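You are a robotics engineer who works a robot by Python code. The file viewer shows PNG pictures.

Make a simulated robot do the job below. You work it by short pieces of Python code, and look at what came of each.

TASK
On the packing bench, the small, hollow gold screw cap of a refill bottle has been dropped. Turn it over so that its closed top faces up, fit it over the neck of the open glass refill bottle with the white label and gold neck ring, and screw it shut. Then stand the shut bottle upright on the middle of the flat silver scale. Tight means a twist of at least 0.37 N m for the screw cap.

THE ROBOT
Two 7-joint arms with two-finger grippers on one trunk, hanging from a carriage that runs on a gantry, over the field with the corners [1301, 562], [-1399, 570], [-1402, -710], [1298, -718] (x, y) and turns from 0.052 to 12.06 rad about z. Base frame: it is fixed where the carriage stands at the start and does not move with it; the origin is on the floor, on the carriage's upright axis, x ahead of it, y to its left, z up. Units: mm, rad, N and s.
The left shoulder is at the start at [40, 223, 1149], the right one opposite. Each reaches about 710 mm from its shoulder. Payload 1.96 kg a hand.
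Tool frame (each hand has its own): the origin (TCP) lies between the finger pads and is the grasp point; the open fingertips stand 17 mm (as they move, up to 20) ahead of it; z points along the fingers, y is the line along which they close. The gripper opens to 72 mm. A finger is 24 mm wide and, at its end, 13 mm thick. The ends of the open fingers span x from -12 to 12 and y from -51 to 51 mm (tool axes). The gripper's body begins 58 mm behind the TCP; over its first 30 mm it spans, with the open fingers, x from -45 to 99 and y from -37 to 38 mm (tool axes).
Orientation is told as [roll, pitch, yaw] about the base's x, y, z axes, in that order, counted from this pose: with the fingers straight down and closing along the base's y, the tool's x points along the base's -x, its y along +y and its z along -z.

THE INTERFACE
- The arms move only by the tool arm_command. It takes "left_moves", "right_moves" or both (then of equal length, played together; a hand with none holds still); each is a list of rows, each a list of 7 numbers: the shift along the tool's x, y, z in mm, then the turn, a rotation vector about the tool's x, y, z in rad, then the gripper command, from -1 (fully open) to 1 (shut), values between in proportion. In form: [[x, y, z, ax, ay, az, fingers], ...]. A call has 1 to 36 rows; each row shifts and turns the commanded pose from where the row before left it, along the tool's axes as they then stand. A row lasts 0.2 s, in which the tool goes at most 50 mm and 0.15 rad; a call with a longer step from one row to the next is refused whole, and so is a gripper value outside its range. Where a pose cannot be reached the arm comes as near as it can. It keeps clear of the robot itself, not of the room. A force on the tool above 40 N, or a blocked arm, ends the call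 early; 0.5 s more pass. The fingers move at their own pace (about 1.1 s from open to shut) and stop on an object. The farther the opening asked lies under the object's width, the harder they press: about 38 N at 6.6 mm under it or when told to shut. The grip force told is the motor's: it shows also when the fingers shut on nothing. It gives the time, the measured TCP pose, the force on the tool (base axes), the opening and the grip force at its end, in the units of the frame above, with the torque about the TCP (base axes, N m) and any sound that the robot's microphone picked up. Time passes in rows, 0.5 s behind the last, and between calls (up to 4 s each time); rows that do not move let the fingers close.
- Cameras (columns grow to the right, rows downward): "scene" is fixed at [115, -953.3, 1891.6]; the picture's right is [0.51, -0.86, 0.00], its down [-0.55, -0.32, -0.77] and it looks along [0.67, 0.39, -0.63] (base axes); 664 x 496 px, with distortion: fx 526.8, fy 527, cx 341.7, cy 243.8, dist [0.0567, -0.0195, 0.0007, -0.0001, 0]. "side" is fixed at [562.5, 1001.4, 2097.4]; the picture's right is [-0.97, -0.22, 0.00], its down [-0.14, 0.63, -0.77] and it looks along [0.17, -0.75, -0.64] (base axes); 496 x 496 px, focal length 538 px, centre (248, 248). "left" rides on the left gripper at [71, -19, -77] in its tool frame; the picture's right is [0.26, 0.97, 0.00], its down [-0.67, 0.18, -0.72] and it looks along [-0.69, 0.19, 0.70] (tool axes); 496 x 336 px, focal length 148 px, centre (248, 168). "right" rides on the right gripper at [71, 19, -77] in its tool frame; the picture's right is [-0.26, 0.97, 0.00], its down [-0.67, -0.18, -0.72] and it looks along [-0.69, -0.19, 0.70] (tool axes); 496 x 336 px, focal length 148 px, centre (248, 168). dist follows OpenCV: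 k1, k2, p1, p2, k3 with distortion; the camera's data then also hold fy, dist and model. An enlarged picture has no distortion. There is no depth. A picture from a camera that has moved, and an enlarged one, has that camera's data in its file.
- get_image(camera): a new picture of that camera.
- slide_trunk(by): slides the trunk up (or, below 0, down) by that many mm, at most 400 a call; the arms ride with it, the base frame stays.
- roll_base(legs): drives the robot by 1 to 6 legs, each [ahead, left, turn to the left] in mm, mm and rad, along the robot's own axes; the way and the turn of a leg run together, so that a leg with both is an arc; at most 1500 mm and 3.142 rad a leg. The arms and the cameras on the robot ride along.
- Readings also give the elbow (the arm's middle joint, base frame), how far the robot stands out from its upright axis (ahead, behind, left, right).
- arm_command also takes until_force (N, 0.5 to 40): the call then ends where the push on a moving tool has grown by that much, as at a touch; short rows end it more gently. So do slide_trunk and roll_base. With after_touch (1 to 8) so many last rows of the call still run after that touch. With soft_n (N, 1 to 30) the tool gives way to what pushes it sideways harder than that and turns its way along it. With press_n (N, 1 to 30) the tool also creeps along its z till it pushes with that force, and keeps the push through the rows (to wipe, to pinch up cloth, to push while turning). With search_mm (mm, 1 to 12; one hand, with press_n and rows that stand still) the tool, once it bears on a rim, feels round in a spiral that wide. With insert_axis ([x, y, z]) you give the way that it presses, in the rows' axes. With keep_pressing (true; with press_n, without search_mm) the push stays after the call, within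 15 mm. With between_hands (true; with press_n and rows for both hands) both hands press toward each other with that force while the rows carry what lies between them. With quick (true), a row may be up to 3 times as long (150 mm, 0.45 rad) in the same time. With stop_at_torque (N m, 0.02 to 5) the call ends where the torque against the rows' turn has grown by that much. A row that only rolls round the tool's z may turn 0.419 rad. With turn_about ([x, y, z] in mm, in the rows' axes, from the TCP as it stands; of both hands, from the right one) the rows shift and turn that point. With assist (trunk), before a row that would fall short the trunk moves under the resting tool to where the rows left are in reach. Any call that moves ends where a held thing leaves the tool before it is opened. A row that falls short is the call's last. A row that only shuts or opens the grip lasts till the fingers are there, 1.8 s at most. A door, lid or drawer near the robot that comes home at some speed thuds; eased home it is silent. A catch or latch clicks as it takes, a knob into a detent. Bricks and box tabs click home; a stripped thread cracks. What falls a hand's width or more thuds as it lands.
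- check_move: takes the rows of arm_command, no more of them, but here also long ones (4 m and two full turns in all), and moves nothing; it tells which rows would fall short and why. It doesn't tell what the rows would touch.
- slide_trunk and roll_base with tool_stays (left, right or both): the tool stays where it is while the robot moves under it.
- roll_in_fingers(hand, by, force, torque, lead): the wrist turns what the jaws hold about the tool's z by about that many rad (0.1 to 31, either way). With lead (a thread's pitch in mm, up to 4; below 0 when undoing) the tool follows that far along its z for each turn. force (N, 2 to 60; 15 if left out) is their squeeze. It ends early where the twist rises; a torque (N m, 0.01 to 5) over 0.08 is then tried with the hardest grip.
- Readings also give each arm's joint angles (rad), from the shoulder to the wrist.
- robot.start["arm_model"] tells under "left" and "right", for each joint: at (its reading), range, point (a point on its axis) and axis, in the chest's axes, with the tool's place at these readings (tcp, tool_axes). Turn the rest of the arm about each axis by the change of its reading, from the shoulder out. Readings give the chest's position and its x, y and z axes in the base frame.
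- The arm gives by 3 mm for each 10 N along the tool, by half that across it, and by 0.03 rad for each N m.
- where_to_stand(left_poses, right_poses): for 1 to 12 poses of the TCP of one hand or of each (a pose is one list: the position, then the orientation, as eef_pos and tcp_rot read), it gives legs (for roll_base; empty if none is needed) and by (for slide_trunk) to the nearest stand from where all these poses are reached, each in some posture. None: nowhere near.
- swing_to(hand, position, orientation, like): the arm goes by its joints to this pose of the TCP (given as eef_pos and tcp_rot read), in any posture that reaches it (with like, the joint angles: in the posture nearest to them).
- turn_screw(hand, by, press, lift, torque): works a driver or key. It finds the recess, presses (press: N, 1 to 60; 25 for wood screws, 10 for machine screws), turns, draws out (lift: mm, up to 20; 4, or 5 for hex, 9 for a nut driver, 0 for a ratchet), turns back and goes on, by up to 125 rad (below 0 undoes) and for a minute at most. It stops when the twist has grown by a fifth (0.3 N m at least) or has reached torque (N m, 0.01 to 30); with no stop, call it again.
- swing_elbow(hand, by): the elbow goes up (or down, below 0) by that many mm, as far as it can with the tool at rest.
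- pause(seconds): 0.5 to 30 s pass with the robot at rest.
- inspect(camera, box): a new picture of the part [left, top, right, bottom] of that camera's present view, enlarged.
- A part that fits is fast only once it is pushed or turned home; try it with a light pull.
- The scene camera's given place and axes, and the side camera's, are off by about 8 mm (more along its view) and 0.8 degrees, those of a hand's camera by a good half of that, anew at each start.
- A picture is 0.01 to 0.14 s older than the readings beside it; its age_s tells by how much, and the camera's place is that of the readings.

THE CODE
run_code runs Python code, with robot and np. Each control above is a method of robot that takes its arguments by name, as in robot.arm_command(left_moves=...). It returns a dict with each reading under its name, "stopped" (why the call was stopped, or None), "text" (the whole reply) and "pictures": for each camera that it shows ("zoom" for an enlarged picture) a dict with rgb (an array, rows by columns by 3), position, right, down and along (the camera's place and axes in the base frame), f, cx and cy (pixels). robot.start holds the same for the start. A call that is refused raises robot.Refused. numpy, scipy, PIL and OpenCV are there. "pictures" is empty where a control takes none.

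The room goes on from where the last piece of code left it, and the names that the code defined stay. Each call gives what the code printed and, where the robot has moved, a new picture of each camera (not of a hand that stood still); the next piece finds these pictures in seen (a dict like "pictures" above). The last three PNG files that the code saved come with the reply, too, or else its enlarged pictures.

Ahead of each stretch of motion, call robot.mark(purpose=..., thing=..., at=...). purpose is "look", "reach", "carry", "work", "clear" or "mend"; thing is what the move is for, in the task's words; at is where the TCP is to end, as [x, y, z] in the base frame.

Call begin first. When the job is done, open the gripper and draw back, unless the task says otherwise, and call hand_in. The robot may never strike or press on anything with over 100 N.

Request:
begin()

```text
The code runs in /workdir/runs/start0.
clock: 0.0
left_eef_pos: [309.8, -29.2, 1231.3]
left_tcp_rot: [0.0, 0.002, -0.001]
left_wrist_force: [-0.3, 0.1, 0.6]
left_torque: [0.01, 0.01, 0.0]
left_grip_width: 72.0
left_finger_force: 0.1
left_joint angles: [2.916, -0.227, 0.873, 1.292, 0.695, -1.522, 0.199]
left_elbow: [112.5, 142.3, 1386.6]
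right_eef_pos: [313.4, -359.3, 1163.9]
right_tcp_rot: [-0.002, 0.001, 0.0]
right_wrist_force: [0.3, 0.0, -0.6]
right_torque: [0.01, 0.02, 0.01]
right_grip_width: 72.0
right_finger_force: 0.1
right_joint angles: [2.96, -0.143, -0.764, 1.859, -0.632, -1.178, -0.152]
right_elbow: [105.8, -202.0, 1400.5]
trunk travel left (down, up): [-632.0, 208.0]
robot x, y, heading: [0.8, -1.2, 0.0]
stands out: [358.0, 94.0, 284.0, 410.0]
chest position: [-1.1, 1.2, 1149.5]
chest axes: [[1.0, 0.0, 0.0], [0.0, 1.0, 0.0], [0.0, 0.0, 1.0]]
at 0 s; pictures: scene, right, left, side
```

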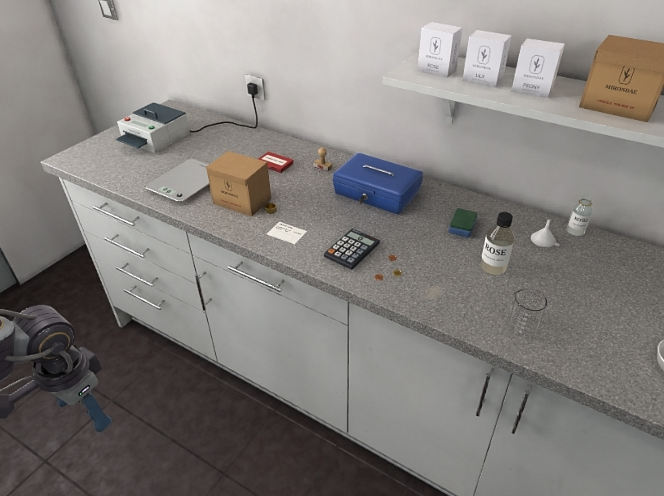

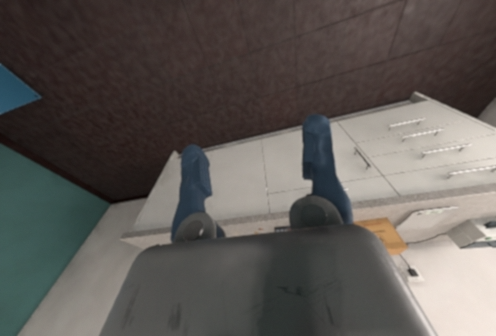

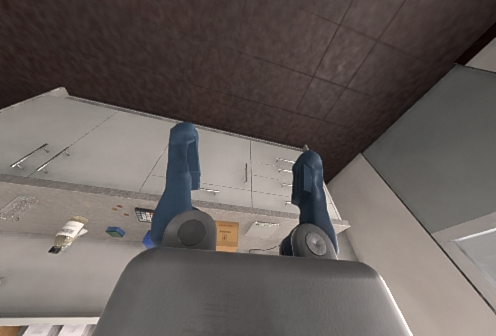

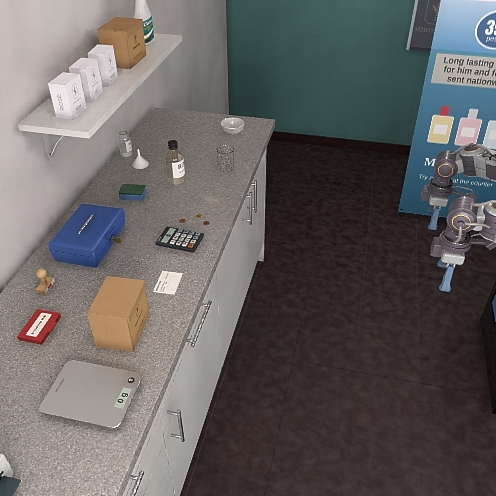

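```python
import json
print(robot.start.keys())
print(robot.start["arm_model"])
for k,v in robot.start["pictures"].items():
    print(k,{a:b for a,b in v.items() if a!='rgb'})
from PIL import Image
def save(r,name,key='zoom'):
    p=r["pictures"][key]
    Image.fromarray(p['rgb']).save(name)
    print(name,p['rgb'].shape,{a:b for a,b in p.items() if a!='rgb'})
    return p
z1=save(robot.inspect(camera="scene",box=[240,180,300,235]),"z1.png")
z2=save(robot.inspect(camera="scene",box=[535,180,615,260]),"z2.png")
z3=save(robot.inspect(camera="side",box=[95,115,165,185]),"z3.png")
```

```text
dict_keys(['stopped', 'text', 'clock', 'left_eef_pos', 'left_tcp_rot', 'left_wrist_force', 'left_torque', 'left_grip_width', 'left_finger_force', 'left_joint angles', 'left_elbow', 'right_eef_pos', 'right_tcp_rot', 'right_wrist_force', 'right_torque', 'right_grip_width', 'right_finger_force', 'right_joint angles', 'right_elbow', 'trunk travel left (down, up)', 'robot x, y, heading', 'stands out', 'chest position', 'chest axes', 'pictures', 'arm_model'])
{'left': {'at': [2.91575, -0.22619, 0.87214, 1.29102, 0.69464, -1.52263, 0.19879], 'range': [[-1.15192, 2.96706], [-0.40143, 2.56563], [-2.56563, 2.56563], [0.03491, 2.51327], [-1.46608, 1.46608], [-2.00713, 2.00713], [-3.00197, 3.00197]], 'point': [[40.0, 157.9, 0.0], [40.0, 222.7, 0.0], [57.1, 205.1, 74.3], [113.2, 143.5, 238.9], [242.2, -15.7, 259.0], [310.1, -29.4, 255.7], [310.1, -29.4, 200.7]], 'axis': [[0.0, -1.0, 0.0], [-0.9746, 0.0, 0.224], [-0.2182, 0.2243, -0.9498], [0.7785, 0.6268, -0.0308], [0.0473, -0.0096, 0.9988], [-0.1975, -0.9803, 0.0], [0.0, -0.0001, 1.0]], 'slides': [False, False, False, False, False, False, False], 'tcp': [310.1, -29.4, 82.7], 'tool_axes': [[-1.0, 0.0, 0.0], [0.0, 1.0, 0.0001], [0.0, 0.0001, -1.0]]},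 'right': {'at': [2.96008, -0.14294, -0.76393, 1.85912, -0.63181, -1.17775, -0.15254], 'range': [[-1.15192, 2.96706], [-0.40143, 2.56563], [-2.56563, 2.56563], [0.03491, 2.51327], [-1.46608, 1.46608], [-2.00713, 2.00713], [-3.00197, 3.00197]], 'point': [[40.0, -157.9, 0.0], [40.0, -222.7, 0.0], [54.0, -211.5, 76.1], [106.8, -204.5, 252.8], [249.3, -348.3, 215.4], [312.7, -358.1, 188.8], [312.7, -358.1, 133.8]], 'axis': [[0.0, -1.0, 0.0], [0.9836, 0.0, -0.1806], [0.1787, 0.1425, 0.9735], [0.6618, 0.7147, -0.2261], [-0.3784, 0.0581, -0.9238], [-0.1519, -0.9884, 0.0], [0.0001, -0.0001, -1.0]], 'slides': [False, False, False, False, False, False, False], 'tcp': [312.7, -358.1, 15.8], 'tool_axes': [[-1.0, 0.0, -0.0001], [0.0, 1.0, -0.0001], [0.0001, -0.0001, -1.0]]}}
scene {'position': array([ 115. , -953.3, 1891.6]), 'right': array([ 0.5106, -0.8598,  0.    ]), 'down': array([-0.545 , -0.3237, -0.7734]), 'along': array([ 0.665 ,  0.3949, -0.6339]), 'f': 526.8, 'cx': 341.7, 'cy': 243.8, 'fy': 527.0, 'dist': array([ 0.0567, -0.0195,  0.0007, -0.0001,  0.    ]), 'model': 'radial', 'age_s': 0.077}
right {'position': array([ 242.9, -339.5, 1241. ]), 'right': array([ 2.610e-01,  9.654e-01, -8.000e-04]), 'down': array([ 0.6737, -0.1816,  0.7163]), 'along': array([ 0.6913, -0.1875, -0.6978]), 'f': 148.3, 'cx': 248.0, 'cy': 168.0, 'age_s': 0.044}
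left {'position': array([ 239.3,  -50. , 1308.4]), 'right': array([-2.609e-01,  9.654e-01, -1.000e-04]), 'down': array([0.6736, 0.1821, 0.7163]), 'along': array([ 0.6915,  0.1868, -0.6978]), 'f': 148.3, 'cx': 248.0, 'cy': 168.0, 'age_s': 0.03}
side {'position': array([ 562.5, 1001.4, 2097.4]), 'right': array([-0.9746, -0.224 ,  0.    ]), 'down': array([-0.1442,  0.6275, -0.7652]), 'along': array([ 0.1714, -0.7457, -0.6438]), 'f': 538.1, 'cx': 248.0, 'cy': 248.0, 'age_s': 0.072}
z1.png (498, 664, 3) {'position': array([ 115. , -953.3, 1891.6]), 'right': array([ 0.5106, -0.8598,  0.    ]), 'down': array([-0.545 , -0.3237, -0.7734]), 'along': array([ 0.665 ,  0.3949, -0.6339]), 'f': 4779.4, 'cx': 981.1, 'cy': 577.7, 'age_s': 0.077}
z2.png (498, 664, 3) {'position': array([ 115. , -953.3, 1891.6]), 'right': array([ 0.5106, -0.8598,  0.    ]), 'down': array([-0.545 , -0.3237, -0.7734]), 'along': array([ 0.665 ,  0.3949, -0.6339]), 'f': 3302.8, 'cx': -1114.8, 'cy': 397.2, 'age_s': 0.077}
z3.png (496, 496, 3) {'position': array([ 562.5, 1001.4, 2097.4]), 'right': array([-0.9746, -0.224 ,  0.    ]), 'down': array([-0.1442,  0.6275, -0.7652]), 'along': array([ 0.1714, -0.7457, -0.6438]), 'f': 3813.0, 'cx': 1084.1, 'cy': 942.4, 'age_s': 0.072}
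at 0 s; pictures: z1.png, z2.png, z3.png
```

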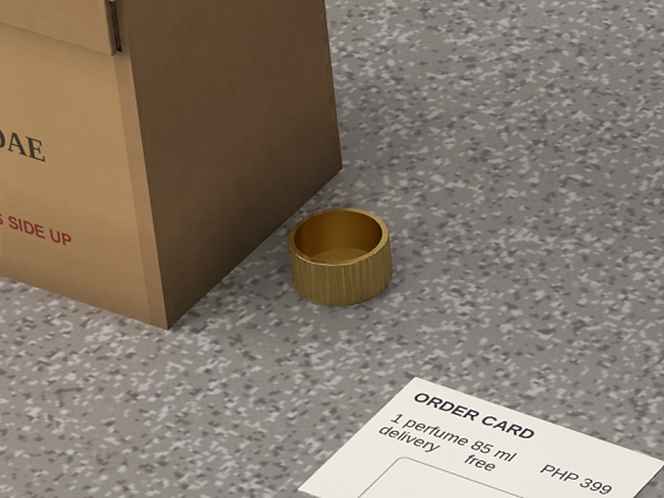

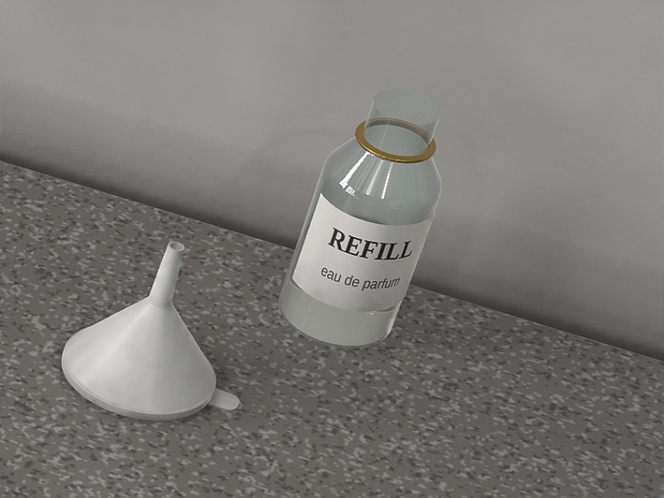

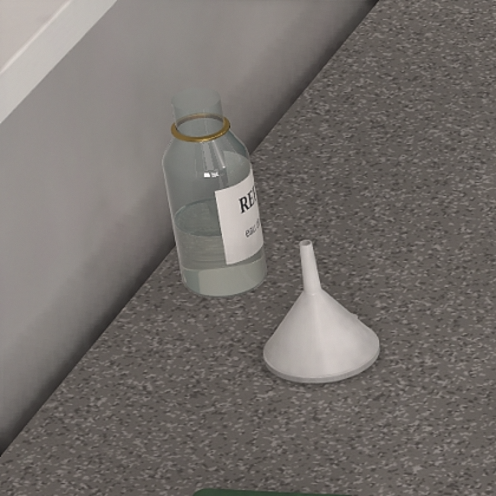

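```python
import cv2
def ray(p,u,v):
    if 'dist' in p and p.get('dist') is not None:
        K=np.array([[p['f'],0,p['cx']],[0,p.get('fy',p['f']),p['cy']],[0,0,1]])
        xy=cv2.undistortPoints(np.array([[[u,v]]],float),K,np.array(p['dist'],float))[0,0]
    else:
        xy=[(u-p['cx'])/p['f'],(v-p['cy'])/p['f']]
    d=xy[0]*np.array(p['right'])+xy[1]*np.array(p['down'])+np.array(p['along'])
    return np.array(p['position'],float),d/np.linalg.norm(d)
def onz(p,u,v,z):
    o,d=ray(p,u,v); return o+d*(z-o[2])/d[2]
def tri(*obs):
    A=np.zeros((3,3));b=np.zeros(3);R=[]
    for p,u,v in obs:
        o,d=ray(p,u,v);M=np.eye(3)-np.outer(d,d);A+=M;b+=M@o;R.append((o,M))
    x=np.linalg.solve(A,b)
    return x,[float(np.linalg.norm(M@(x-o))) for o,M in R]
def proj(p,X):
    X=np.array(X,float)-np.array(p['position']);c=np.array([X@np.array(p['right']),X@np.array(p['down']),X@np.array(p['along'])])
    if 'dist' in p:
        K=np.array([[p['f'],0,p['cx']],[0,p.get('fy',p['f']),p['cy']],[0,0,1]])
        return cv2.projectPoints(c[None],np.zeros(3),np.zeros(3),K,np.array(p['dist'],float))[0][0,0]
    return np.array([p['cx']+p['f']*c[0]/c[2],p['cy']+p['f']*c[1]/c[2]])
np.set_printoptions(precision=3,suppress=True)
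S=robot.start['pictures']['scene'];D=robot.start['pictures']['side']
print('funnel tip',tri((z2,176,246),(z3,306,243)))
print('ring',tri((z2,396,140),(z3,200,128)))
print('mouth',tri((z2,405,107),(z3,196,100)))
z4=save(robot.inspect(camera="scene",box=[130,130,320,260]),"z1.png")
z5=save(robot.inspect(camera="side",box=[20,255,200,435]),"z2.png")
z6=save(robot.inspect(camera="side",box=[90,100,280,290]),"z3.png")
```

```text
funnel tip (array([1463.105, -838.603,  971.402]), [11.182497801036343, 11.182497801036396])
ring (array([1555.66 , -909.519,  999.803]), [11.821521871721266, 11.821521871721393])
mouth (array([1554.578, -908.562, 1018.873]), [11.581696012544082, 11.581696012543574])
z1.png (498, 664, 3) {'position': array([ 115. , -953.3, 1891.6]), 'right': array([ 0.511, -0.86 ,  0.   ]), 'down': array([-0.545, -0.324, -0.773]), 'along': array([ 0.665,  0.395, -0.634]), 'f': 1858.2, 'cx': 740.2, 'cy': 420.5, 'age_s': 0.077}
z2.png (496, 496, 3) {'position': array([ 562.5, 1001.4, 2097.4]), 'right': array([-0.975, -0.224,  0.   ]), 'down': array([-0.144,  0.627, -0.765]), 'along': array([ 0.171, -0.746, -0.644]), 'f': 1482.8, 'cx': 628.3, 'cy': -19.3, 'age_s': 0.072}
z3.png (496, 496, 3) {'position': array([ 562.5, 1001.4, 2097.4]), 'right': array([-0.975, -0.224,  0.   ]), 'down': array([-0.144,  0.627, -0.765]), 'along': array([ 0.171, -0.746, -0.644]), 'f': 1404.8, 'cx': 412.5, 'cy': 386.4, 'age_s': 0.072}
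at 0 s; pictures: z1.png, z2.png, z3.png
```

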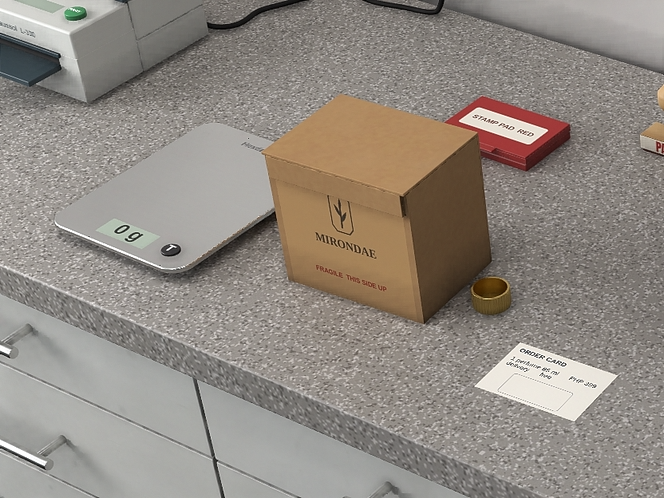

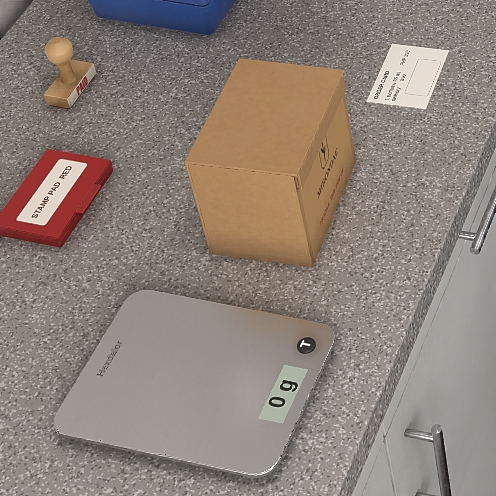

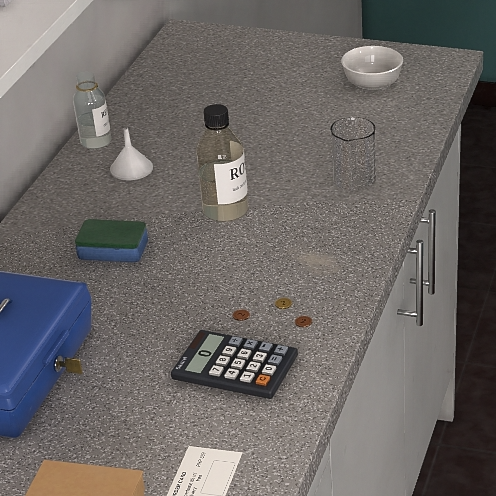

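```python
pairs={
'card a':((z4,521,342),(z5,391,44)),
'card b':((z4,616,373),(z5,449,50)),
'T':((z4,171,249),(z5,306,345)),
'box top fl':((z4,262,152),(z5,297,176)),
'box top fr':((z4,404,193),(z5,344,69)),
'box top br':((z4,478,132),(z5,238,58)),
'box top bl':((z4,342,95),(z5,186,162)),
'box bot fl':((z4,290,281),(z5,311,266)),
'box bot fr':((z4,424,323),(z5,356,159)),
'card bl':((z4,521,342),(z5,366,101)),
'card br':((z4,616,373),(z5,391,44)),
'card fr':((z4,574,421),(z5,449,50)),
'card fl':((z4,475,386),(z5,426,109)),
'coin1':((S,392,258),(z6,241,315)),
'coin2':((S,397.5,272.5),(z6,284,303)),
'coin3':((S,378.5,277),(z6,303,321)),
'rose top':((S,505.5,215),(z6,215,109)),
}
for k,v in pairs.items(): print(k,tri(*v))
z7=save(robot.inspect(camera="scene",box=[0,320,160,440]),"z1.png")
z8=save(robot.inspect(camera="side",box=[380,180,496,296]),"z2.png")
z9=save(robot.inspect(camera="scene",box=[300,140,664,400]),"z3.png")
```

```text
card a (array([1103.225, -153.745,  950.252]), [3.7992477855273843, 3.7992477855274642])
card b (array([1089.527, -227.9  ,  916.305]), [35.85615445781069, 35.856154457810675])
T (array([1064.403,  228.594,  922.382]), [10.211789815425606, 10.211789815425748])
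box top fl (array([1099.135,  123.179, 1039.742]), [10.199381457165371, 10.19938145716546])
box top fr (array([1108.908,  -26.653, 1040.958]), [9.936973658547602, 9.936973658547357])
box top br (array([1223.452,  -18.723, 1039.677]), [9.445448230026045, 9.445448230026122])
box top bl (array([1212.481,  128.701, 1038.713]), [10.596410122834117, 10.596410122834547])
box bot fl (array([1104.422,  123.035,  901.133]), [8.890486656770948, 8.890486656771257])
box bot fr (array([1112.666,  -26.314,  903.435]), [9.376373605039568, 9.376373605039701])
card bl (array([1135.177, -116.088,  901.731]), [9.695916741107386, 9.695916741107716])
card br (array([1139.977, -213.452,  902.534]), [9.684068842748887, 9.684068842748852])
card fr (array([1068.881, -218.807,  902.009]), [9.260742189283416, 9.260742189283519])
card fl (array([1064.038, -118.947,  901.826]), [9.827381916229067, 9.827381916229134])
coin1 (array([1161.14 , -493.195,  899.937]), [8.953166898358324, 8.953166898358122])
coin2 (array([1111.04 , -534.019,  900.99 ]), [10.302148327653239, 10.302148327652933])
coin3 (array([1070.764, -497.204,  900.947]), [8.369660426434402, 8.36966042643409])
rose top (array([1271.936, -751.094, 1076.484]), [10.184028760002098, 10.184028760002102])
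z1.png (498, 664, 3) {'position': array([ 115. , -953.3, 1891.6]), 'right': array([ 0.511, -0.86 ,  0.   ]), 'down': array([-0.545, -0.324, -0.773]), 'along': array([ 0.665,  0.395, -0.634]), 'f': 2204.8, 'cx': 1405.4, 'cy': -311.6, 'age_s': 0.077}
z2.png (496, 496, 3) {'position': array([ 562.5, 1001.4, 2097.4]), 'right': array([-0.975, -0.224,  0.   ]), 'down': array([-0.144,  0.627, -0.765]), 'along': array([ 0.171, -0.746, -0.644]), 'f': 2301.0, 'cx': -564.4, 'cy': 290.8, 'age_s': 0.072}
z3.png (498, 664, 3) {'position': array([ 115. , -953.3, 1891.6]), 'right': array([ 0.511, -0.86 ,  0.   ]), 'down': array([-0.545, -0.324, -0.773]), 'along': array([ 0.665,  0.395, -0.634]), 'f': 976.4, 'cx': 77.1, 'cy': 201.0, 'age_s': 0.077}
at 0 s; pictures: z1.png, z2.png, z3.png
```

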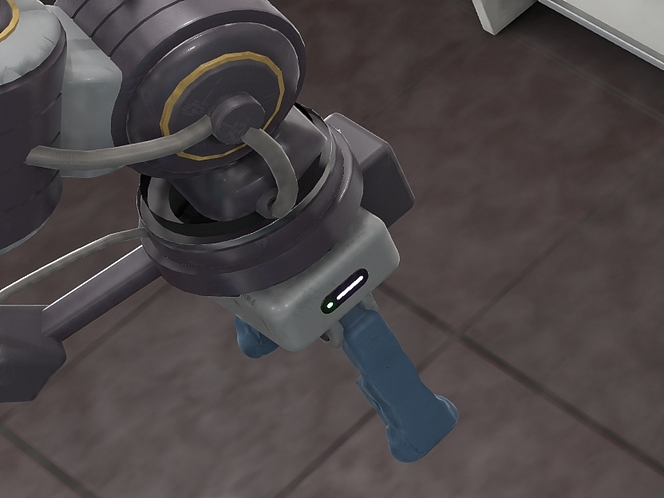

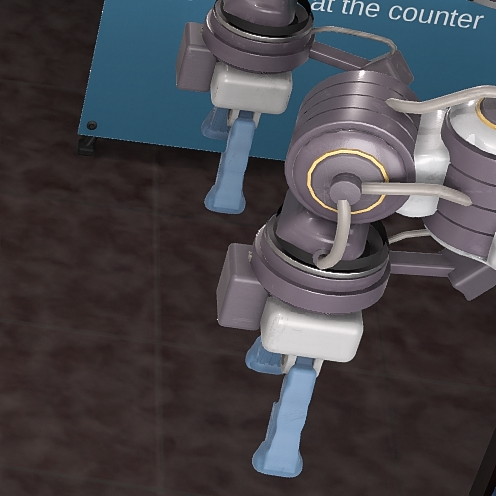

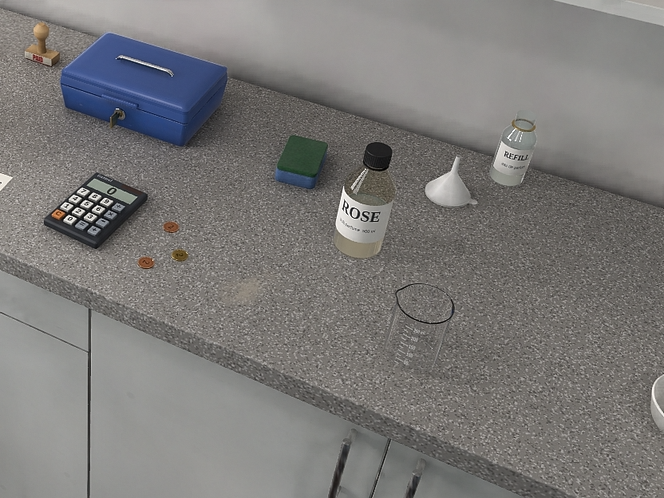

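```python
z10=save(robot.inspect(camera="scene",box=[370,10,664,230]),"z1.png")
z11=save(robot.inspect(camera="side",box=[0,0,200,200]),"z2.png")
z12=save(robot.inspect(camera="scene",box=[20,60,300,270]),"z3.png")
```

```text
z1.png (498, 664, 3) {'position': array([ 115. , -953.3, 1891.6]), 'right': array([ 0.511, -0.86 ,  0.   ]), 'down': array([-0.545, -0.324, -0.773]), 'along': array([ 0.665,  0.395, -0.634]), 'f': 1204.5, 'cx': -62.2, 'cy': 529.3, 'age_s': 0.077}
z2.png (496, 496, 3) {'position': array([ 562.5, 1001.4, 2097.4]), 'right': array([-0.975, -0.224,  0.   ]), 'down': array([-0.144,  0.627, -0.765]), 'along': array([ 0.171, -0.746, -0.644]), 'f': 1334.6, 'cx': 615.0, 'cy': 615.0, 'age_s': 0.072}
z3.png (498, 664, 3) {'position': array([ 115. , -953.3, 1891.6]), 'right': array([ 0.511, -0.86 ,  0.   ]), 'down': array([-0.545, -0.324, -0.773]), 'along': array([ 0.665,  0.395, -0.634]), 'f': 1256.7, 'cx': 758.2, 'cy': 435.5, 'age_s': 0.077}
at 0 s; pictures: z1.png, z2.png, z3.png
```

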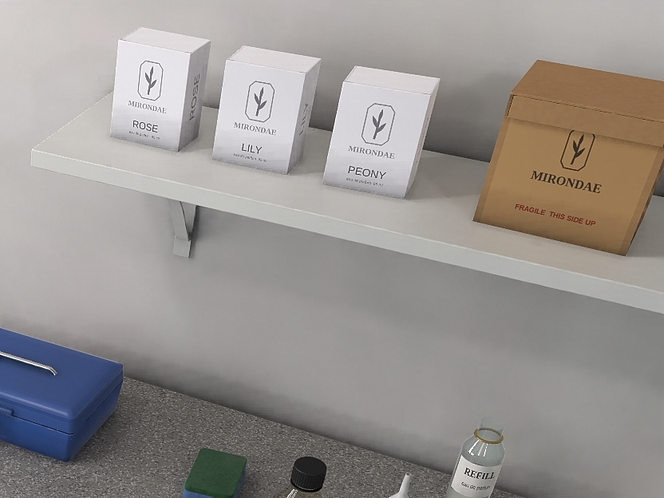

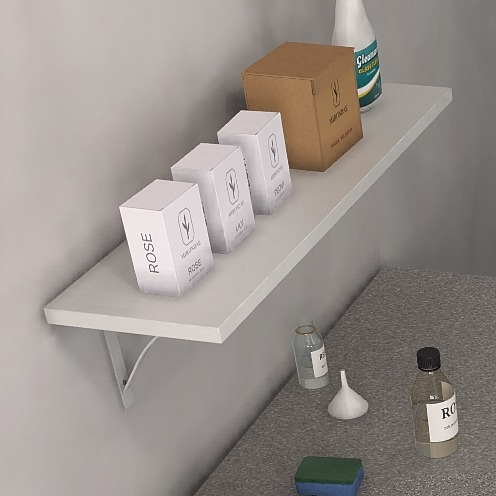

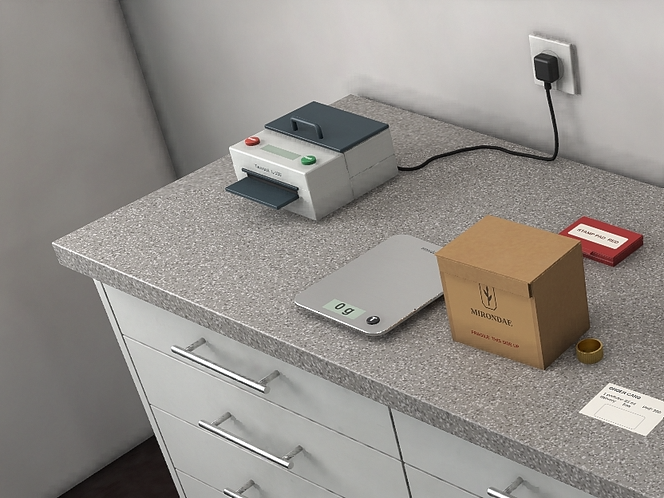

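```python
hr0=save(robot.inspect(camera="right",box=[150,100,370,250]),"z1.png")
hl0=save(robot.inspect(camera="left",box=[130,105,350,255]),"z2.png")
z13=save(robot.inspect(camera="side",box=[100,260,336,496]),"z3.png")
```

```text
z1.png (336, 496, 3) {'position': array([ 242.9, -339.5, 1241. ]), 'right': array([ 0.261,  0.965, -0.001]), 'down': array([ 0.674, -0.182,  0.716]), 'along': array([ 0.691, -0.188, -0.698]), 'f': 332.2, 'cx': 221.1, 'cy': 152.3, 'age_s': 0.044}
z2.png (336, 496, 3) {'position': array([ 239.3,  -50. , 1308.4]), 'right': array([-0.261,  0.965, -0.   ]), 'down': array([0.674, 0.182, 0.716]), 'along': array([ 0.692,  0.187, -0.698]), 'f': 332.2, 'cx': 265.9, 'cy': 141.1, 'age_s': 0.03}
z3.png (496, 496, 3) {'position': array([ 562.5, 1001.4, 2097.4]), 'right': array([-0.975, -0.224,  0.   ]), 'down': array([-0.144,  0.627, -0.765]), 'along': array([ 0.171, -0.746, -0.644]), 'f': 1131.0, 'cx': 311.1, 'cy': -25.2, 'age_s': 0.072}
at 0 s; pictures: z1.png, z2.png, z3.png
```

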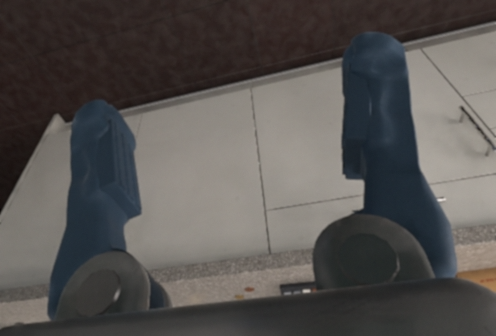

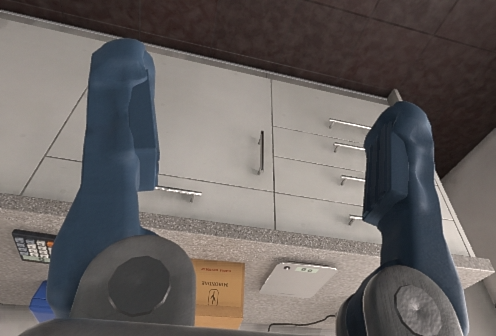

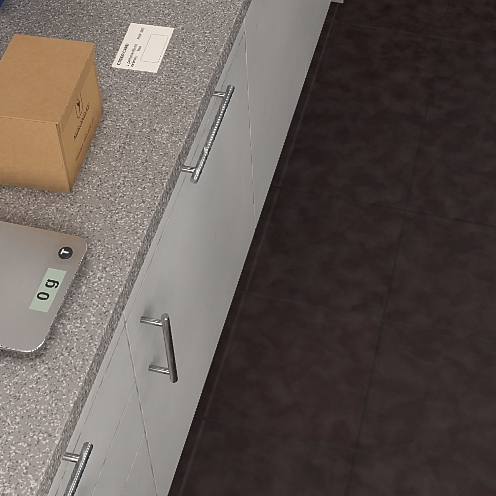

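```python
from scipy.spatial.transform import Rotation as Rot
from scipy.optimize import least_squares
def camname(p):
    if np.allclose(p['position'],S['position'],atol=.2): return 'scene'
    if np.allclose(p['position'],D['position'],atol=.2): return 'side'
def corr(p,c):
    q=dict(p);R=Rot.from_rotvec(c[3:]).as_matrix()
    q['position']=np.array(p['position'])+c[:3]
    for k in('right','down','along'): q[k]=R@np.array(p[k])
    return q
pairs.pop('card a',None);pairs.pop('card b',None)
pairs['shelf tl']=((z10,31,150),(z11,219,326))
pairs['shelf bl']=((z10,31,166),(z11,221,343))
pairs['rosebox tfl']=((z10,118,40),(z11,161,211))
pairs['rosebox tfr']=((z10,191,53),(z11,197,183))
pairs['shbox tfl']=((z10,511,93),(z11,311,79))
pairs['shbox bfl']=((z10,473,221),(z11,324,171))
pairs['funnel']=((z2,176,246),(z3,306,243))
pairs['ring']=((z2,396,140),(z3,200,128))
pairs['box top fl']=((z4,263,152),(z5,298,176))
ontable=['box bot fl','box bot fr','card bl','card br','card fr','card fl','coin1','coin2','coin3']
known=[(z8,276,475,[309.8,20.5,1215]),(z8,224,212,[313.4,-309.5,1147.5]),(z7,436,443,[313.4,-409,1147.5])]
names=list(pairs)
def BA(known,extra=None):
    X0=np.concatenate([np.zeros(12),[901]]+[tri(*pairs[k])[0] for k in names])
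    def res(x):
        c={'scene':x[:6],'side':x[6:12]};zt=x[12];P=x[13:].reshape(-1,3);r=[]
        for cc in c.values(): r+=list(cc[:3]/6)+list(cc[3:]/0.009)
        for k,X in zip(names,P):
            for p,u,v in pairs[k]:
                s=0.7 if p['f']<600 else 1.3
                r+=list((proj(corr(p,c[camname(p)]),X)-[u,v])/s)
            if k in ontable: r.append((X[2]-zt-(1.5 if 'coin' in k else 0))/0.7)
        for kk in known:
            p,u,v,X=kk[:4]; s=kk[4] if len(kk)>4 else 4
            r+=list((proj(corr(p,c[camname(p)]),X)-[u,v])/s)
        if extra: r+=extra(c,zt,dict(zip(names,P)))
        return np.array(r)
    s=least_squares(res,X0,x_scale=np.concatenate([[1,1,1,.001,.001,.001]*2,np.ones(len(X0)-12)]),loss='soft_l1')
    cov=np.linalg.inv(s.jac.T@s.jac)
    return s.x,res(s.x),np.sqrt(np.diag(cov))
x,r,sd=BA(known)
C={'scene':x[:6],'side':x[6:12]};ZT=x[12]
print(C,ZT,sd[:13],np.abs(r).max(),np.sqrt((r**2).mean()))
for k,X,s in zip(names,x[13:].reshape(-1,3),sd[13:].reshape(-1,3)): print(k,X,s)
def cc(p): return corr(p,C[camname(p)])
print('edge',onz(cc(z12),52,243,ZT),onz(cc(z12),664,462,ZT),onz(cc(z6),483,52,ZT),onz(cc(z6),163,20,ZT))
print('wall',onz(cc(z2),0,160,ZT),onz(cc(z2),664,357,ZT),onz(cc(z3),0,460,ZT),onz(cc(z3),380,0,ZT))
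print('box bottom',onz(cc(z1),167,330,ZT),onz(cc(z1),342,168,ZT))
for h in (16,18,20,22): print('cap',h,onz(cc(z1),338.5,236,ZT+h))
print('cap base',onz(cc(z1),341,276,ZT))
print('beaker',tri((cc(z9),426,303),(cc(z6),353,128)),'bowl',onz(cc(z6),372,60,ZT+45))
print('scale',[onz(cc(z5),u,v,ZT+20) for u,v in [(133,286),(340,323),(272,478),(49,432)]])
```

```text
{'scene': array([-1.55 , -4.34 , -1.508,  0.001,  0.008,  0.008]), 'side': array([-2.301,  1.04 , -0.73 , -0.006, -0.   , -0.003])} 904.787631490648 [4.517 3.969 4.973 0.003 0.005 0.005 5.592 5.073 4.835 0.003 0.005 0.004
 5.332] 1.7367142335238073 0.3617541768336611
T [1051.188  225.977  923.747] [4.176 4.636 5.474]
box top fl [1086.417  120.249 1040.693] [3.941 4.819 5.261]
box top fr [1096.428  -28.674 1042.611] [3.643 4.675 5.08 ]
box top br [1210.095  -20.057 1041.282] [4.115 5.127 5.675]
box top bl [1199.119  127.18  1039.973] [4.312 5.166 5.756]
box bot fl [1090.575  120.748  904.537] [4.212 4.704 5.402]
box bot fr [1099.531  -28.481  904.99 ] [3.872 4.718 5.364]
card bl [1121.556 -118.226  904.733] [3.852 4.713 5.379]
card br [1126.814 -215.263  904.996] [3.817 4.722 5.389]
card fr [1055.917 -221.086  904.888] [3.522 4.415 5.31 ]
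card fl [1050.996 -121.515  904.757] [3.579 4.43  5.301]
coin1 [1146.728 -493.784  906.153] [4.205 5.131 5.398]
coin2 [1097.268 -535.059  906.277] [4.058 4.991 5.379]
coin3 [1057.282 -498.639  906.258] [3.827 4.743 5.355]
rose top [1257.645 -749.626 1081.579] [5.165 5.668 6.295]
shelf tl [1358.125 -331.977 1324.097] [4.775 5.805 5.991]
shelf bl [1360.184 -331.498 1302.338] [4.715 5.765 5.877]
rosebox tfl [1441.765 -394.912 1437.237] [5.252 6.098 6.116]
rosebox tfr [1439.194 -485.116 1437.688] [5.421 6.057 6.135]
shbox tfl [1423.977 -824.478 1459.611] [6.449 6.065 6.27 ]
shbox bfl [1423.993 -824.697 1324.283] [6.296 6.169 6.497]
funnel [1446.282 -835.066  977.826] [5.985 6.547 7.425]
ring [1537.913 -904.685 1006.315] [6.683 7.061 7.866]
edge [970.568 815.66  904.788] [1027.028 -267.862  904.788] [  964.258 -1371.972   904.788] [ 1591.914 -1367.196   904.788]
wall [1580.662 -729.507  904.788] [ 1582.846 -1045.171   904.788] [1582.008 -679.82   904.788] [ 1580.868 -1285.067   904.788]
box bottom [1098.131  -28.702  904.788] [1207.394  -21.526  904.788]
cap 16 [1155.808  -60.719  920.788]
cap 18 [1153.657  -62.57   922.788]
cap 20 [1151.507  -64.42   924.788]
cap 22 [1149.356  -66.271  926.788]
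cap base [1154.204  -61.208  904.788]
beaker (array([1083.356, -882.358,  998.872]), [0.20920637664982464, 0.2092063766499258]) bowl [ 1134.975 -1207.892   949.788]
scale [array([1244.822,  198.669,  924.788]), array([1028.521,  195.379,  924.788]), array([1025.535,  366.043,  924.788]), array([1240.771,  367.51 ,  924.788])]
at 0 s; pictures: none, as the robot has not moved
```

```python
AM=robot.start['arm_model']
for h in AM:
    for k in ('at','range','point','axis','tcp','tool_axes'): AM[h][k]=np.array(AM[h][k],float)
def rod(a,t):
    a=a/np.linalg.norm(a);K=np.array([[0,-a[2],a[1]],[a[2],0,-a[0]],[-a[1],a[0],0]])
    return np.eye(3)+np.sin(t)*K+(1-np.cos(t))*K@K
def fk(h,q):
    m=AM[h];R=np.eye(3);t=np.zeros(3);pts=[];ax=[]
    for i in range(7):
        pts.append(R@m['point'][i]+t);ax.append(R@m['axis'][i])
        Ri=rod(m['axis'][i],q[i]-m['at'][i]);ti=m['point'][i]-Ri@m['point'][i]
        t=R@ti+t;R=R@Ri
    return R@m['tcp']+t,R@m['tool_axes'].T,np.array(pts),np.array(ax)
R0=np.diag([-1.,1,-1])
def rpy2R(r): return Rot.from_euler('xyz',r).as_matrix()@R0
def R2rpy(R): return Rot.from_matrix(R@R0.T).as_euler('xyz')
def ik(h,p,R,q0,it=60,margin=0.03):
    q=np.array(q0,float);lo,hi=AM[h]['range'].T
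    for _ in range(it):
        P,Rr,pts,ax=fk(h,q)
        e=np.concatenate([(p-P)/200,Rot.from_matrix(R@Rr.T).as_rotvec()])
        if np.linalg.norm(e)<1e-3: return q,True
        J=np.vstack([np.cross(ax,P-pts).T/200,ax.T])
        dq=J.T@np.linalg.solve(J@J.T+1e-3*np.eye(6),e)
        blk=((q<=lo+margin+1e-6)&(dq<0))|((q>=hi-margin-1e-6)&(dq>0))
        if blk.any():
            J[:,blk]=0;dq=J.T@np.linalg.solve(J@J.T+1e-3*np.eye(6),e)
        n=np.abs(dq).max()
        if n>0.4:dq*=0.4/n
        q=np.clip(q+dq,lo+margin,hi-margin)
    return q,False
rng=np.random.default_rng(0)
def marg(h,q):
    lo,hi=AM[h]['range'].T;return np.minimum(q-lo,hi-q).min()
def allik(h,p,R,n=40):
    lo,hi=AM[h]['range'].T;out=[]
    for _ in range(n):
        q,ok=ik(h,p,R,rng.uniform(lo,hi))
        if ok: out.append(q)
    return sorted(out,key=lambda q:-marg(h,q))
def mkR(z,x):
    z=np.array(z,float);z/=np.linalg.norm(z);x=np.array(x,float);x=x-z*(x@z);x/=np.linalg.norm(x)
    return np.column_stack([x,np.cross(z,x),z])
d=np.radians
def sideR(head,pitch,up=True):
    return mkR([np.cos(d(head))*np.cos(d(pitch)),np.sin(d(head))*np.cos(d(pitch)),-np.sin(d(pitch))],[0,0,1 if up else -1])
def show(h,p,R,n=30,k=8):
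    s=allik(h,np.array(p,float),R,n)
    s=sorted(s,key=lambda q:fk(h,q)[2][3][2])
    for q in s[::max(1,len(s)//k)]: print('  ',q.round(2),'m',round(marg(h,q),2),'elb',fk(h,q)[2][3].round())
for up in (True,False):
  for p in ([540,-200,-250],[480,-200,-330],[580,-200,-150]):
    print(up,p);show('right',p,sideR(15,10 if up else 35,up))
print(robot.where_to_stand(right_poses=[[1538,-905,960]+list(R2rpy(sideR(15,10)))])['text'])
```

```text
True [540, -200, -250]
   [ 0.29 -0.35 -2.53  1.6   0.73  0.54 -0.28] m 0.03 elb [ 132. -149. -234.]
   [ 0.35  0.68  2.45  1.66 -0.15  0.31  0.75] m 0.12 elb [ 134. -372. -194.]
   [ 0.59  0.82  2.05  1.65 -0.34  0.35  0.96] m 0.52 elb [ 159. -396. -156.]
   [ 0.95  0.88  1.5   1.63 -0.54  0.42  1.2 ] m 0.88 elb [ 192. -405. -111.]
   [ 1.38  0.77  0.85  1.6  -0.75  0.56  1.49] m 0.72 elb [ 234. -390.  -56.]
   [ 1.52  0.67  0.59  1.59 -0.83  0.65  1.64] m 0.63 elb [ 253. -372.  -33.]
   [ 1.74 -0.37 -0.5   1.65 -0.29  1.3  -2.87] m 0.03 elb [ 288. -141.   17.]
   [ 1.74 -0.36 -0.5   1.65 -0.34  1.3  -2.92] m 0.04 elb [ 289. -144.   18.]
   [ 1.74 -0.34 -0.49  1.64 -0.38  1.29 -2.97] m 0.03 elb [ 290. -148.   19.]
   [ 1.76 -0.08 -0.35  1.58 -0.84  1.18  2.66] m 0.32 elb [ 301. -210.   24.]
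True [480, -200, -330]
   [ 0.06 -0.32 -2.54  1.56  0.78  0.29 -0.32] m 0.03 elb [  77. -155. -251.]
   [ 0.06 -0.32 -2.53  1.56  0.79  0.29 -0.32] m 0.04 elb [  77. -155. -250.]
   [ 0.09 -0.37 -2.46  1.55  0.83  0.32 -0.37] m 0.03 elb [  84. -146. -247.]
   [ 0.19  0.7   2.27  1.6  -0.43  0.14  0.71] m 0.3 elb [  99. -374. -206.]
   [ 0.95  0.77  1.05  1.52 -0.98  0.44  1.22] m 0.49 elb [ 198. -387. -130.]
   [ 1.12  0.68  0.74  1.49 -1.1   0.57  1.36] m 0.37 elb [ 225. -372. -111.]
   [ 1.33 -0.37 -0.33  1.49  1.1   1.43 -1.79] m 0.03 elb [ 273. -136.  -84.]
   [ 1.39  0.18 -0.12  1.41 -1.35  1.12  1.9 ] m 0.11 elb [ 287. -274.  -73.]
True [580, -200, -150]
   [0.62 0.71 2.49 1.7  0.12 0.5  0.94] m 0.08 elb [ 180. -380. -156.]
   [0.63 0.71 2.48 1.7  0.12 0.49 0.94] m 0.08 elb [ 180. -380. -156.]
   [0.68 0.76 2.39 1.7  0.08 0.49 1.  ] m 0.18 elb [ 183. -388. -145.]
   [ 0.91  0.88  2.03  1.7  -0.05  0.49  1.2 ] m 0.54 elb [ 194. -407. -105.]
   [ 1.14  0.92  1.7   1.7  -0.14  0.5   1.34] m 0.82 elb [ 205. -413.  -72.]
   [ 1.62  0.86  1.01  1.69 -0.33  0.55  1.65] m 0.83 elb [ 228. -405.   -5.]
   [ 1.65  0.85  0.98  1.69 -0.34  0.55  1.67] m 0.83 elb [ 230. -403.   -1.]
   [ 1.77  0.79  0.79  1.68 -0.4   0.57  1.77] m 0.83 elb [ 238. -394.   19.]
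   [ 1.82  0.75  0.7   1.68 -0.43  0.59  1.82] m 0.83 elb [ 242. -388.   29.]
   [ 1.89  0.69  0.58  1.68 -0.47  0.61  1.9 ] m 0.84 elb [ 247. -377.   43.]
   [ 1.9   0.68  0.56  1.68 -0.47  0.62  1.92] m 0.84 elb [ 248. -375.   46.]
   [ 2.06 -0.18 -0.39  1.66 -0.64  0.98  2.97] m 0.03 elb [ 280. -187.  100.]
   [ 2.06 -0.18 -0.38  1.66 -0.65  0.98  2.97] m 0.03 elb [ 280. -187.  100.]
   [ 2.09  0.02 -0.2   1.65 -0.67  0.89  2.7 ] m 0.3 elb [ 280. -233.  106.]
False [540, -200, -250]
   [ 0.61  0.71  2.49  1.67  0.57  0.69 -1.96] m 0.07 elb [ 178. -380. -158.]
   [ 0.65  0.74  2.43  1.68  0.55  0.67 -1.92] m 0.13 elb [ 181. -385. -151.]
   [ 0.94  0.87  1.98  1.69  0.44  0.59 -1.67] m 0.58 elb [ 198. -405. -101.]
   [ 1.17  0.9   1.67  1.69  0.36  0.56 -1.52] m 0.82 elb [ 210. -410.  -70.]
   [ 1.59  0.83  1.06  1.7   0.19  0.51 -1.24] m 0.81 elb [ 234. -399.  -10.]
   [ 1.64  0.81  0.99  1.7   0.16  0.5  -1.21] m 0.81 elb [ 237. -396.   -1.]
   [ 1.9   0.59  0.52  1.71 -0.03  0.49 -0.92] m 0.81 elb [ 260. -357.   51.]
   [ 1.95  0.51  0.4   1.7  -0.09  0.49 -0.82] m 0.81 elb [ 266. -340.   64.]
   [ 1.96  0.49  0.38  1.7  -0.1   0.49 -0.81] m 0.81 elb [ 267. -336.   66.]
   [ 1.97  0.48  0.37  1.7  -0.11  0.49 -0.8 ] m 0.81 elb [ 268. -334.   67.]
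   [ 1.98 -0.27 -0.42  1.68 -0.54  0.66 -0.03] m 0.13 elb [ 284. -164.   77.]
   [ 2.01 -0.16 -0.3   1.68 -0.49  0.62 -0.15] m 0.25 elb [ 285. -190.   86.]
False [480, -200, -330]
   [ 0.28  0.74  2.48  1.77  0.2   0.63 -2.21] m 0.08 elb [ 117. -386. -191.]
   [ 0.32  0.77  2.41  1.77  0.18  0.63 -2.16] m 0.15 elb [ 122. -392. -183.]
   [ 1.1   0.94  1.32  1.77 -0.09  0.61 -1.64] m 0.74 elb [ 194. -416.  -86.]
   [ 1.54  0.75  0.68  1.76 -0.26  0.65 -1.3 ] m 0.75 elb [ 242. -388.  -27.]
   [ 1.61  0.69  0.56  1.76 -0.3   0.66 -1.22] m 0.75 elb [ 252. -377.  -16.]
   [ 1.73 -0.34 -0.47  1.75 -0.52  0.96 -0.  ] m 0.06 elb [ 290. -146.   16.]
   [ 1.76  0.41  0.21  1.75 -0.42  0.73 -0.9 ] m 0.76 elb [ 282. -321.   19.]
   [ 1.76 -0.26 -0.39  1.75 -0.53  0.93 -0.13] m 0.15 elb [ 295. -167.   23.]
   [ 1.77 -0.21 -0.34  1.75 -0.53  0.91 -0.19] m 0.19 elb [ 297. -178.   26.]
False [580, -200, -150]
   [ 0.96  0.63  2.53  1.53  0.95  0.7  -1.75] m 0.03 elb [ 233. -364. -107.]
   [ 0.99  0.66  2.47  1.53  0.94  0.68 -1.71] m 0.09 elb [ 233. -369. -101.]
   [ 1.14  0.75  2.22  1.55  0.86  0.58 -1.57] m 0.35 elb [ 234. -383.  -72.]
   [ 1.33  0.81  1.9   1.57  0.76  0.49 -1.42] m 0.66 elb [ 236. -393.  -38.]
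   [ 1.38  0.82  1.83  1.57  0.74  0.47 -1.39] m 0.73 elb [ 236. -394.  -31.]
   [ 1.66  0.82  1.41  1.59  0.59  0.38 -1.21] m 0.87 elb [ 238. -394.   13.]
   [ 1.78  0.79  1.22  1.6   0.52  0.34 -1.12] m 0.91 elb [ 240. -389.   33.]
   [-1.12  2.47 -2.32  1.62  0.34  0.28 -0.92] m 0.03 elb [ 243. -370.   77.]
   [ 2.09  0.62  0.69  1.62  0.26  0.26 -0.85] m 0.88 elb [ 244. -359.   91.]
   [-1.05  2.53 -2.46  1.62  0.26  0.26 -0.84] m 0.03 elb [ 245. -358.   93.]
   [ 2.18 -0.3  -0.5   1.59 -0.62  0.39  0.08] m 0.1 elb [ 261. -158.  125.]
   [ 2.27  0.22  0.12  1.63 -0.14  0.24 -0.44] m 0.62 elb [ 253. -277.  143.]
legs: [[1050.0, -450.0, 0.0]]
by: 0.0
at 0 s; pictures: scene, side
```

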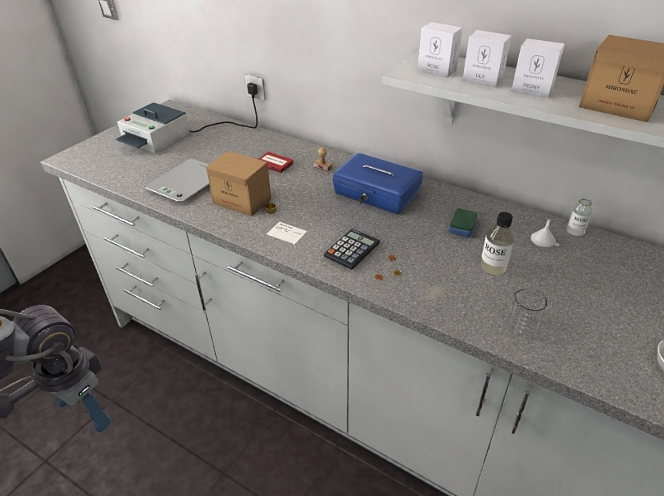

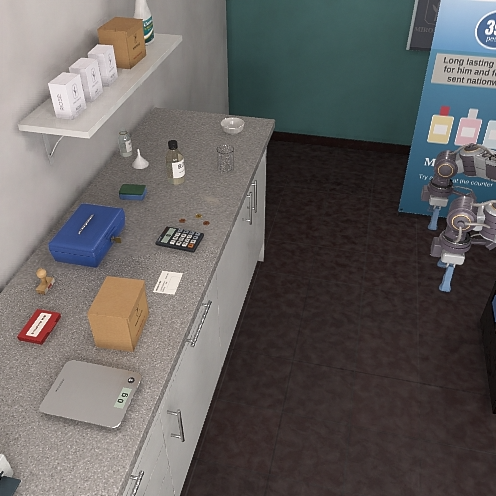

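```python
TH=d(25);YAW=d(3.8)
Rz=lambda a:rod(np.array([0,0,1.]),a)
Rcap=Rz(YAW)@mkR([0,np.sin(TH),-np.cos(TH)],[0,-1,0])
qR0=np.array(robot.start['right_joint angles']);qL0=np.array(robot.start['left_joint angles'])
from scipy.spatial.transform import Slerp
def follow(h,q,p1,R1,n=20):
    p0,Ra,_,_=fk(h,q);rv=Rot.from_matrix(R1@Ra.T).as_rotvec();m=9;okk=True
    for s in np.linspace(0,1,n+1)[1:]:
        q,ok=ik(h,p0+(p1-p0)*s,Rot.from_rotvec(rv*s).as_matrix()@Ra,q,it=15);okk&=ok
        if not ok: break
    return q,okk
qpick,ok=follow('right',qR0,np.array([354,-212,-221.]),Rcap);print(qpick,ok,fk('right',qpick)[2][3])
show('right',[354,-212,-221.],Rcap)
nA=Rcap.T@[0,0,-1.]
out=[]
for pos in ([380,0,-60],[400,-40,0]):
 for az in (60,90,120):
  for el in (-20,0,20):
   for roll in (-90,-45,0,45,90):
    n=np.array([np.cos(d(az))*np.cos(d(el)),np.sin(d(az))*np.cos(d(el)),np.sin(d(el))])
    RA=rod(n,d(roll))@Rz(d(az-90))@rod(np.array([1.,0,0]),d(90+el))@Rz(-YAW)@Rcap
    qa,ok=follow('right',qpick,np.array(pos)-23*n,RA,8)
    if not ok: continue
    for sg in (1,-1):
        RB=mkR(-n,sg*RA[:,1])
        qb,ok=follow('left',qL0,np.array(pos,float),RB,8)
        if ok: out.append((np.linalg.norm(qa-qpick)+np.linalg.norm(qb-qL0),pos,az,el,roll,sg,qa.round(2),qb.round(2)))
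out.sort(key=lambda t:t[0])
for o in out[:25]: print(o)
```

```text
[ 2.29  -0.09  -0.507  1.969 -0.934 -0.409 -1.568] True [ 252.129 -212.681  153.634]
   [ 1.39  1.05  1.82  1.91  1.38 -0.25 -2.33] m 0.09 elb [ 191. -436.  -21.]
   [ 1.47  1.06  1.72  1.91  1.33 -0.28 -2.32] m 0.14 elb [ 191. -437.  -12.]
   [ 2.03 -0.36 -0.92  1.9  -1.44 -0.23 -1.43] m 0.03 elb [ 273. -152.   97.]
   [ 2.03 -0.36 -0.92  1.9  -1.44 -0.23 -1.43] m 0.03 elb [ 273. -152.   97.]
   [ 2.04 -0.35 -0.91  1.9  -1.43 -0.23 -1.43] m 0.04 elb [ 273. -153.   98.]
   [ 2.05 -0.34 -0.89  1.9  -1.41 -0.24 -1.44] m 0.06 elb [ 272. -155.  102.]
   [ 2.31  0.83  0.49  2.    0.55 -0.49 -2.08] m 0.51 elb [ 194. -405.  108.]
   [ 2.13 -0.28 -0.77  1.92 -1.27 -0.3  -1.47] m 0.12 elb [ 267. -169.  120.]
   [ 2.17 -0.25 -0.72  1.93 -1.21 -0.32 -1.48] m 0.15 elb [ 265. -176.  127.]
   [ 2.18 -0.23 -0.69  1.94 -1.18 -0.33 -1.49] m 0.17 elb [ 263. -180.  131.]
(np.float64(3.212116203229426), [400, -40, 0], 60, -20, -45, 1, array([ 2.49,  0.25, -0.11,  2.01, -1.44, -0.08, -1.85]), array([ 1.32,  0.34,  1.62,  1.23, -0.56, -1.21, -0.43]))
(np.float64(3.2432218247783506), [400, -40, 0], 60, 0, 0, 1, array([ 1.99,  0.61,  0.39,  2.18, -1.44,  0.13, -1.81]), array([ 1.57,  0.41,  1.58,  1.29,  0.02, -1.22, -0.01]))
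(np.float64(3.28247717192668), [400, -40, 0], 60, -20, 0, 1, array([ 2.49,  0.31, -0.03,  2.27, -1.38,  0.27, -1.4 ]), array([ 1.27,  0.37,  1.79,  1.28, -0.18, -1.23,  0.09]))
(np.float64(3.30927976689036), [400, -40, 0], 60, 0, -45, 1, array([ 2.15,  0.52,  0.22,  1.97, -1.44, -0.14, -2.21]), array([ 1.61,  0.4 ,  1.42,  1.27, -0.32, -1.21, -0.56]))
(np.float64(3.4279329502390192), [400, -40, 0], 60, 20, 0, 1, array([ 1.41,  0.65,  0.95,  1.95, -1.44, -0.15, -1.95]), array([ 1.87,  0.36,  1.35,  1.27,  0.18, -1.23, -0.09]))
(np.float64(3.488713795374788), [400, -40, 0], 60, -20, -90, -1, array([ 2.56,  0.1 , -0.18,  1.82, -1.44, -0.31, -2.3 ]), array([ 1.27,  0.1 ,  2.39,  0.83,  1.44, -1.12,  0.43]))
(np.float64(3.512451243684983), [380, 0, -60], 60, -20, -45, 1, array([ 2.29,  0.16, -0.02,  2.09, -1.44,  0.06, -2.1 ]), array([ 1.22,  0.48,  1.54,  1.33, -0.63, -1.27, -0.51]))
(np.float64(3.531002453931447), [400, -40, 0], 60, -20, -45, -1, array([ 2.49,  0.25, -0.11,  2.01, -1.44, -0.08, -1.85]), array([ 1.27,  0.1 ,  2.39,  0.83,  1.43, -1.12,  1.21]))
(np.float64(3.535105038721907), [400, -40, 0], 60, 0, -90, -1, array([ 2.38,  0.33, -0.01,  1.88, -1.44, -0.24, -2.68]), array([ 1.48,  0.2 ,  2.11,  0.95,  1.29, -1.12,  0.61]))
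(np.float64(3.5680856173753397), [380, 0, -60], 60, -20, 0, 1, array([ 2.18,  0.28,  0.14,  2.3 , -1.44,  0.39, -1.73]), array([ 1.17,  0.51,  1.69,  1.38, -0.28, -1.29,  0.04]))
(np.float64(3.5743448180752644), [400, -40, 0], 60, 0, 45, 1, array([ 1.98,  0.62,  0.49,  2.4 , -1.44,  0.54, -1.33]), array([ 1.51,  0.38,  1.79,  1.25,  0.47, -1.21,  0.46]))
(np.float64(3.575800517430675), [400, -40, 0], 60, 20, 45, 1, array([ 1.34,  0.66,  1.03,  2.21, -1.44,  0.19, -1.52]), array([ 1.82,  0.34,  1.53,  1.22,  0.58, -1.21,  0.42]))
(np.float64(3.5815699496143143), [400, -40, 0], 60, 20, -45, 1, array([ 1.65,  0.64,  0.72,  1.79, -1.44, -0.33, -2.41]), array([ 1.91,  0.36,  1.21,  1.28, -0.13, -1.23, -0.66]))
(np.float64(3.5898212859031524), [380, 0, -60], 60, 0, 0, 1, array([ 1.65,  0.53,  0.57,  2.12, -1.44,  0.11, -2.05]), array([ 1.5 ,  0.57,  1.45,  1.45, -0.07, -1.22, -0.1 ]))
(np.float64(3.6109582037399583), [380, 0, -60], 90, -20, 0, 1, array([ 2.09,  0.31,  0.16,  1.8 , -1.43, -0.24, -1.26]), array([ 1.3 ,  0.75,  1.36,  1.83, -0.57, -0.58, -0.13]))
(np.float64(3.622288922925402), [380, 0, -60], 60, -20, -90, -1, array([ 2.45, -0.04, -0.15,  1.96, -1.42, -0.12, -2.5 ]), array([ 1.06,  0.37,  2.22,  1.23,  1.01, -1.24,  0.7 ]))
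(np.float64(3.6258096070576094), [400, -40, 0], 90, -20, 0, 1, array([ 2.24,  0.43,  0.15,  1.72, -1.43, -0.36, -1.03]), array([ 1.4 ,  0.63,  1.48,  1.77, -0.47, -0.47, -0.02]))
(np.float64(3.6442411029526816), [380, 0, -60], 60, 0, -45, 1, array([ 1.91,  0.43,  0.31,  1.97, -1.44, -0.09, -2.44]), array([ 1.56,  0.55,  1.29,  1.43, -0.36, -1.21, -0.7 ]))
(np.float64(3.673652504532442), [400, -40, 0], 60, -20, -90, 1, array([ 2.56,  0.1 , -0.18,  1.82, -1.44, -0.31, -2.3 ]), array([ 1.36,  0.3 ,  1.5 ,  1.14, -0.86, -1.19, -0.99]))
(np.float64(3.7006304057375115), [400, -40, 0], 60, 0, -45, -1, array([ 2.15,  0.52,  0.22,  1.97, -1.44, -0.14, -2.21]), array([ 1.49,  0.15,  2.14,  0.85,  1.43, -1.09,  1.26]))
(np.float64(3.706285589945031), [400, -40, 0], 90, 0, 0, 1, array([ 1.85,  0.6 ,  0.55,  1.67, -1.44, -0.42, -1.17]), array([ 1.69,  0.69,  1.4 ,  1.82, -0.15, -0.44,  0.07]))
(np.float64(3.729042623593872), [380, 0, -60], 60, 20, 0, 1, array([ 1.15,  0.51,  1.03,  1.83, -1.43, -0.24, -2.08]), array([ 1.83,  0.53,  1.22,  1.5 ,  0.12, -1.15, -0.2 ]))
(np.float64(3.7524061667735187), [380, 0, -60], 60, -20, -45, -1, array([ 2.29,  0.16, -0.02,  2.09, -1.44,  0.06, -2.1 ]), array([ 1.09,  0.26,  2.35,  1.04,  1.43, -1.17,  1.14]))
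(np.float64(3.7811888225304866), [380, 0, -60], 60, 0, -90, -1, array([ 2.2 ,  0.22,  0.03,  1.96, -1.44, -0.1 , -2.91]), array([ 1.32,  0.48,  1.96,  1.33,  0.91, -1.15,  0.82]))
(np.float64(3.7956322868539685), [400, -40, 0], 60, 0, -90, 1, array([ 2.38,  0.33, -0.01,  1.88, -1.44, -0.24, -2.68]), array([ 1.64,  0.37,  1.3 ,  1.23, -0.6 , -1.2 , -1.16]))
at 0 s; pictures: none, as the robot has not moved
```

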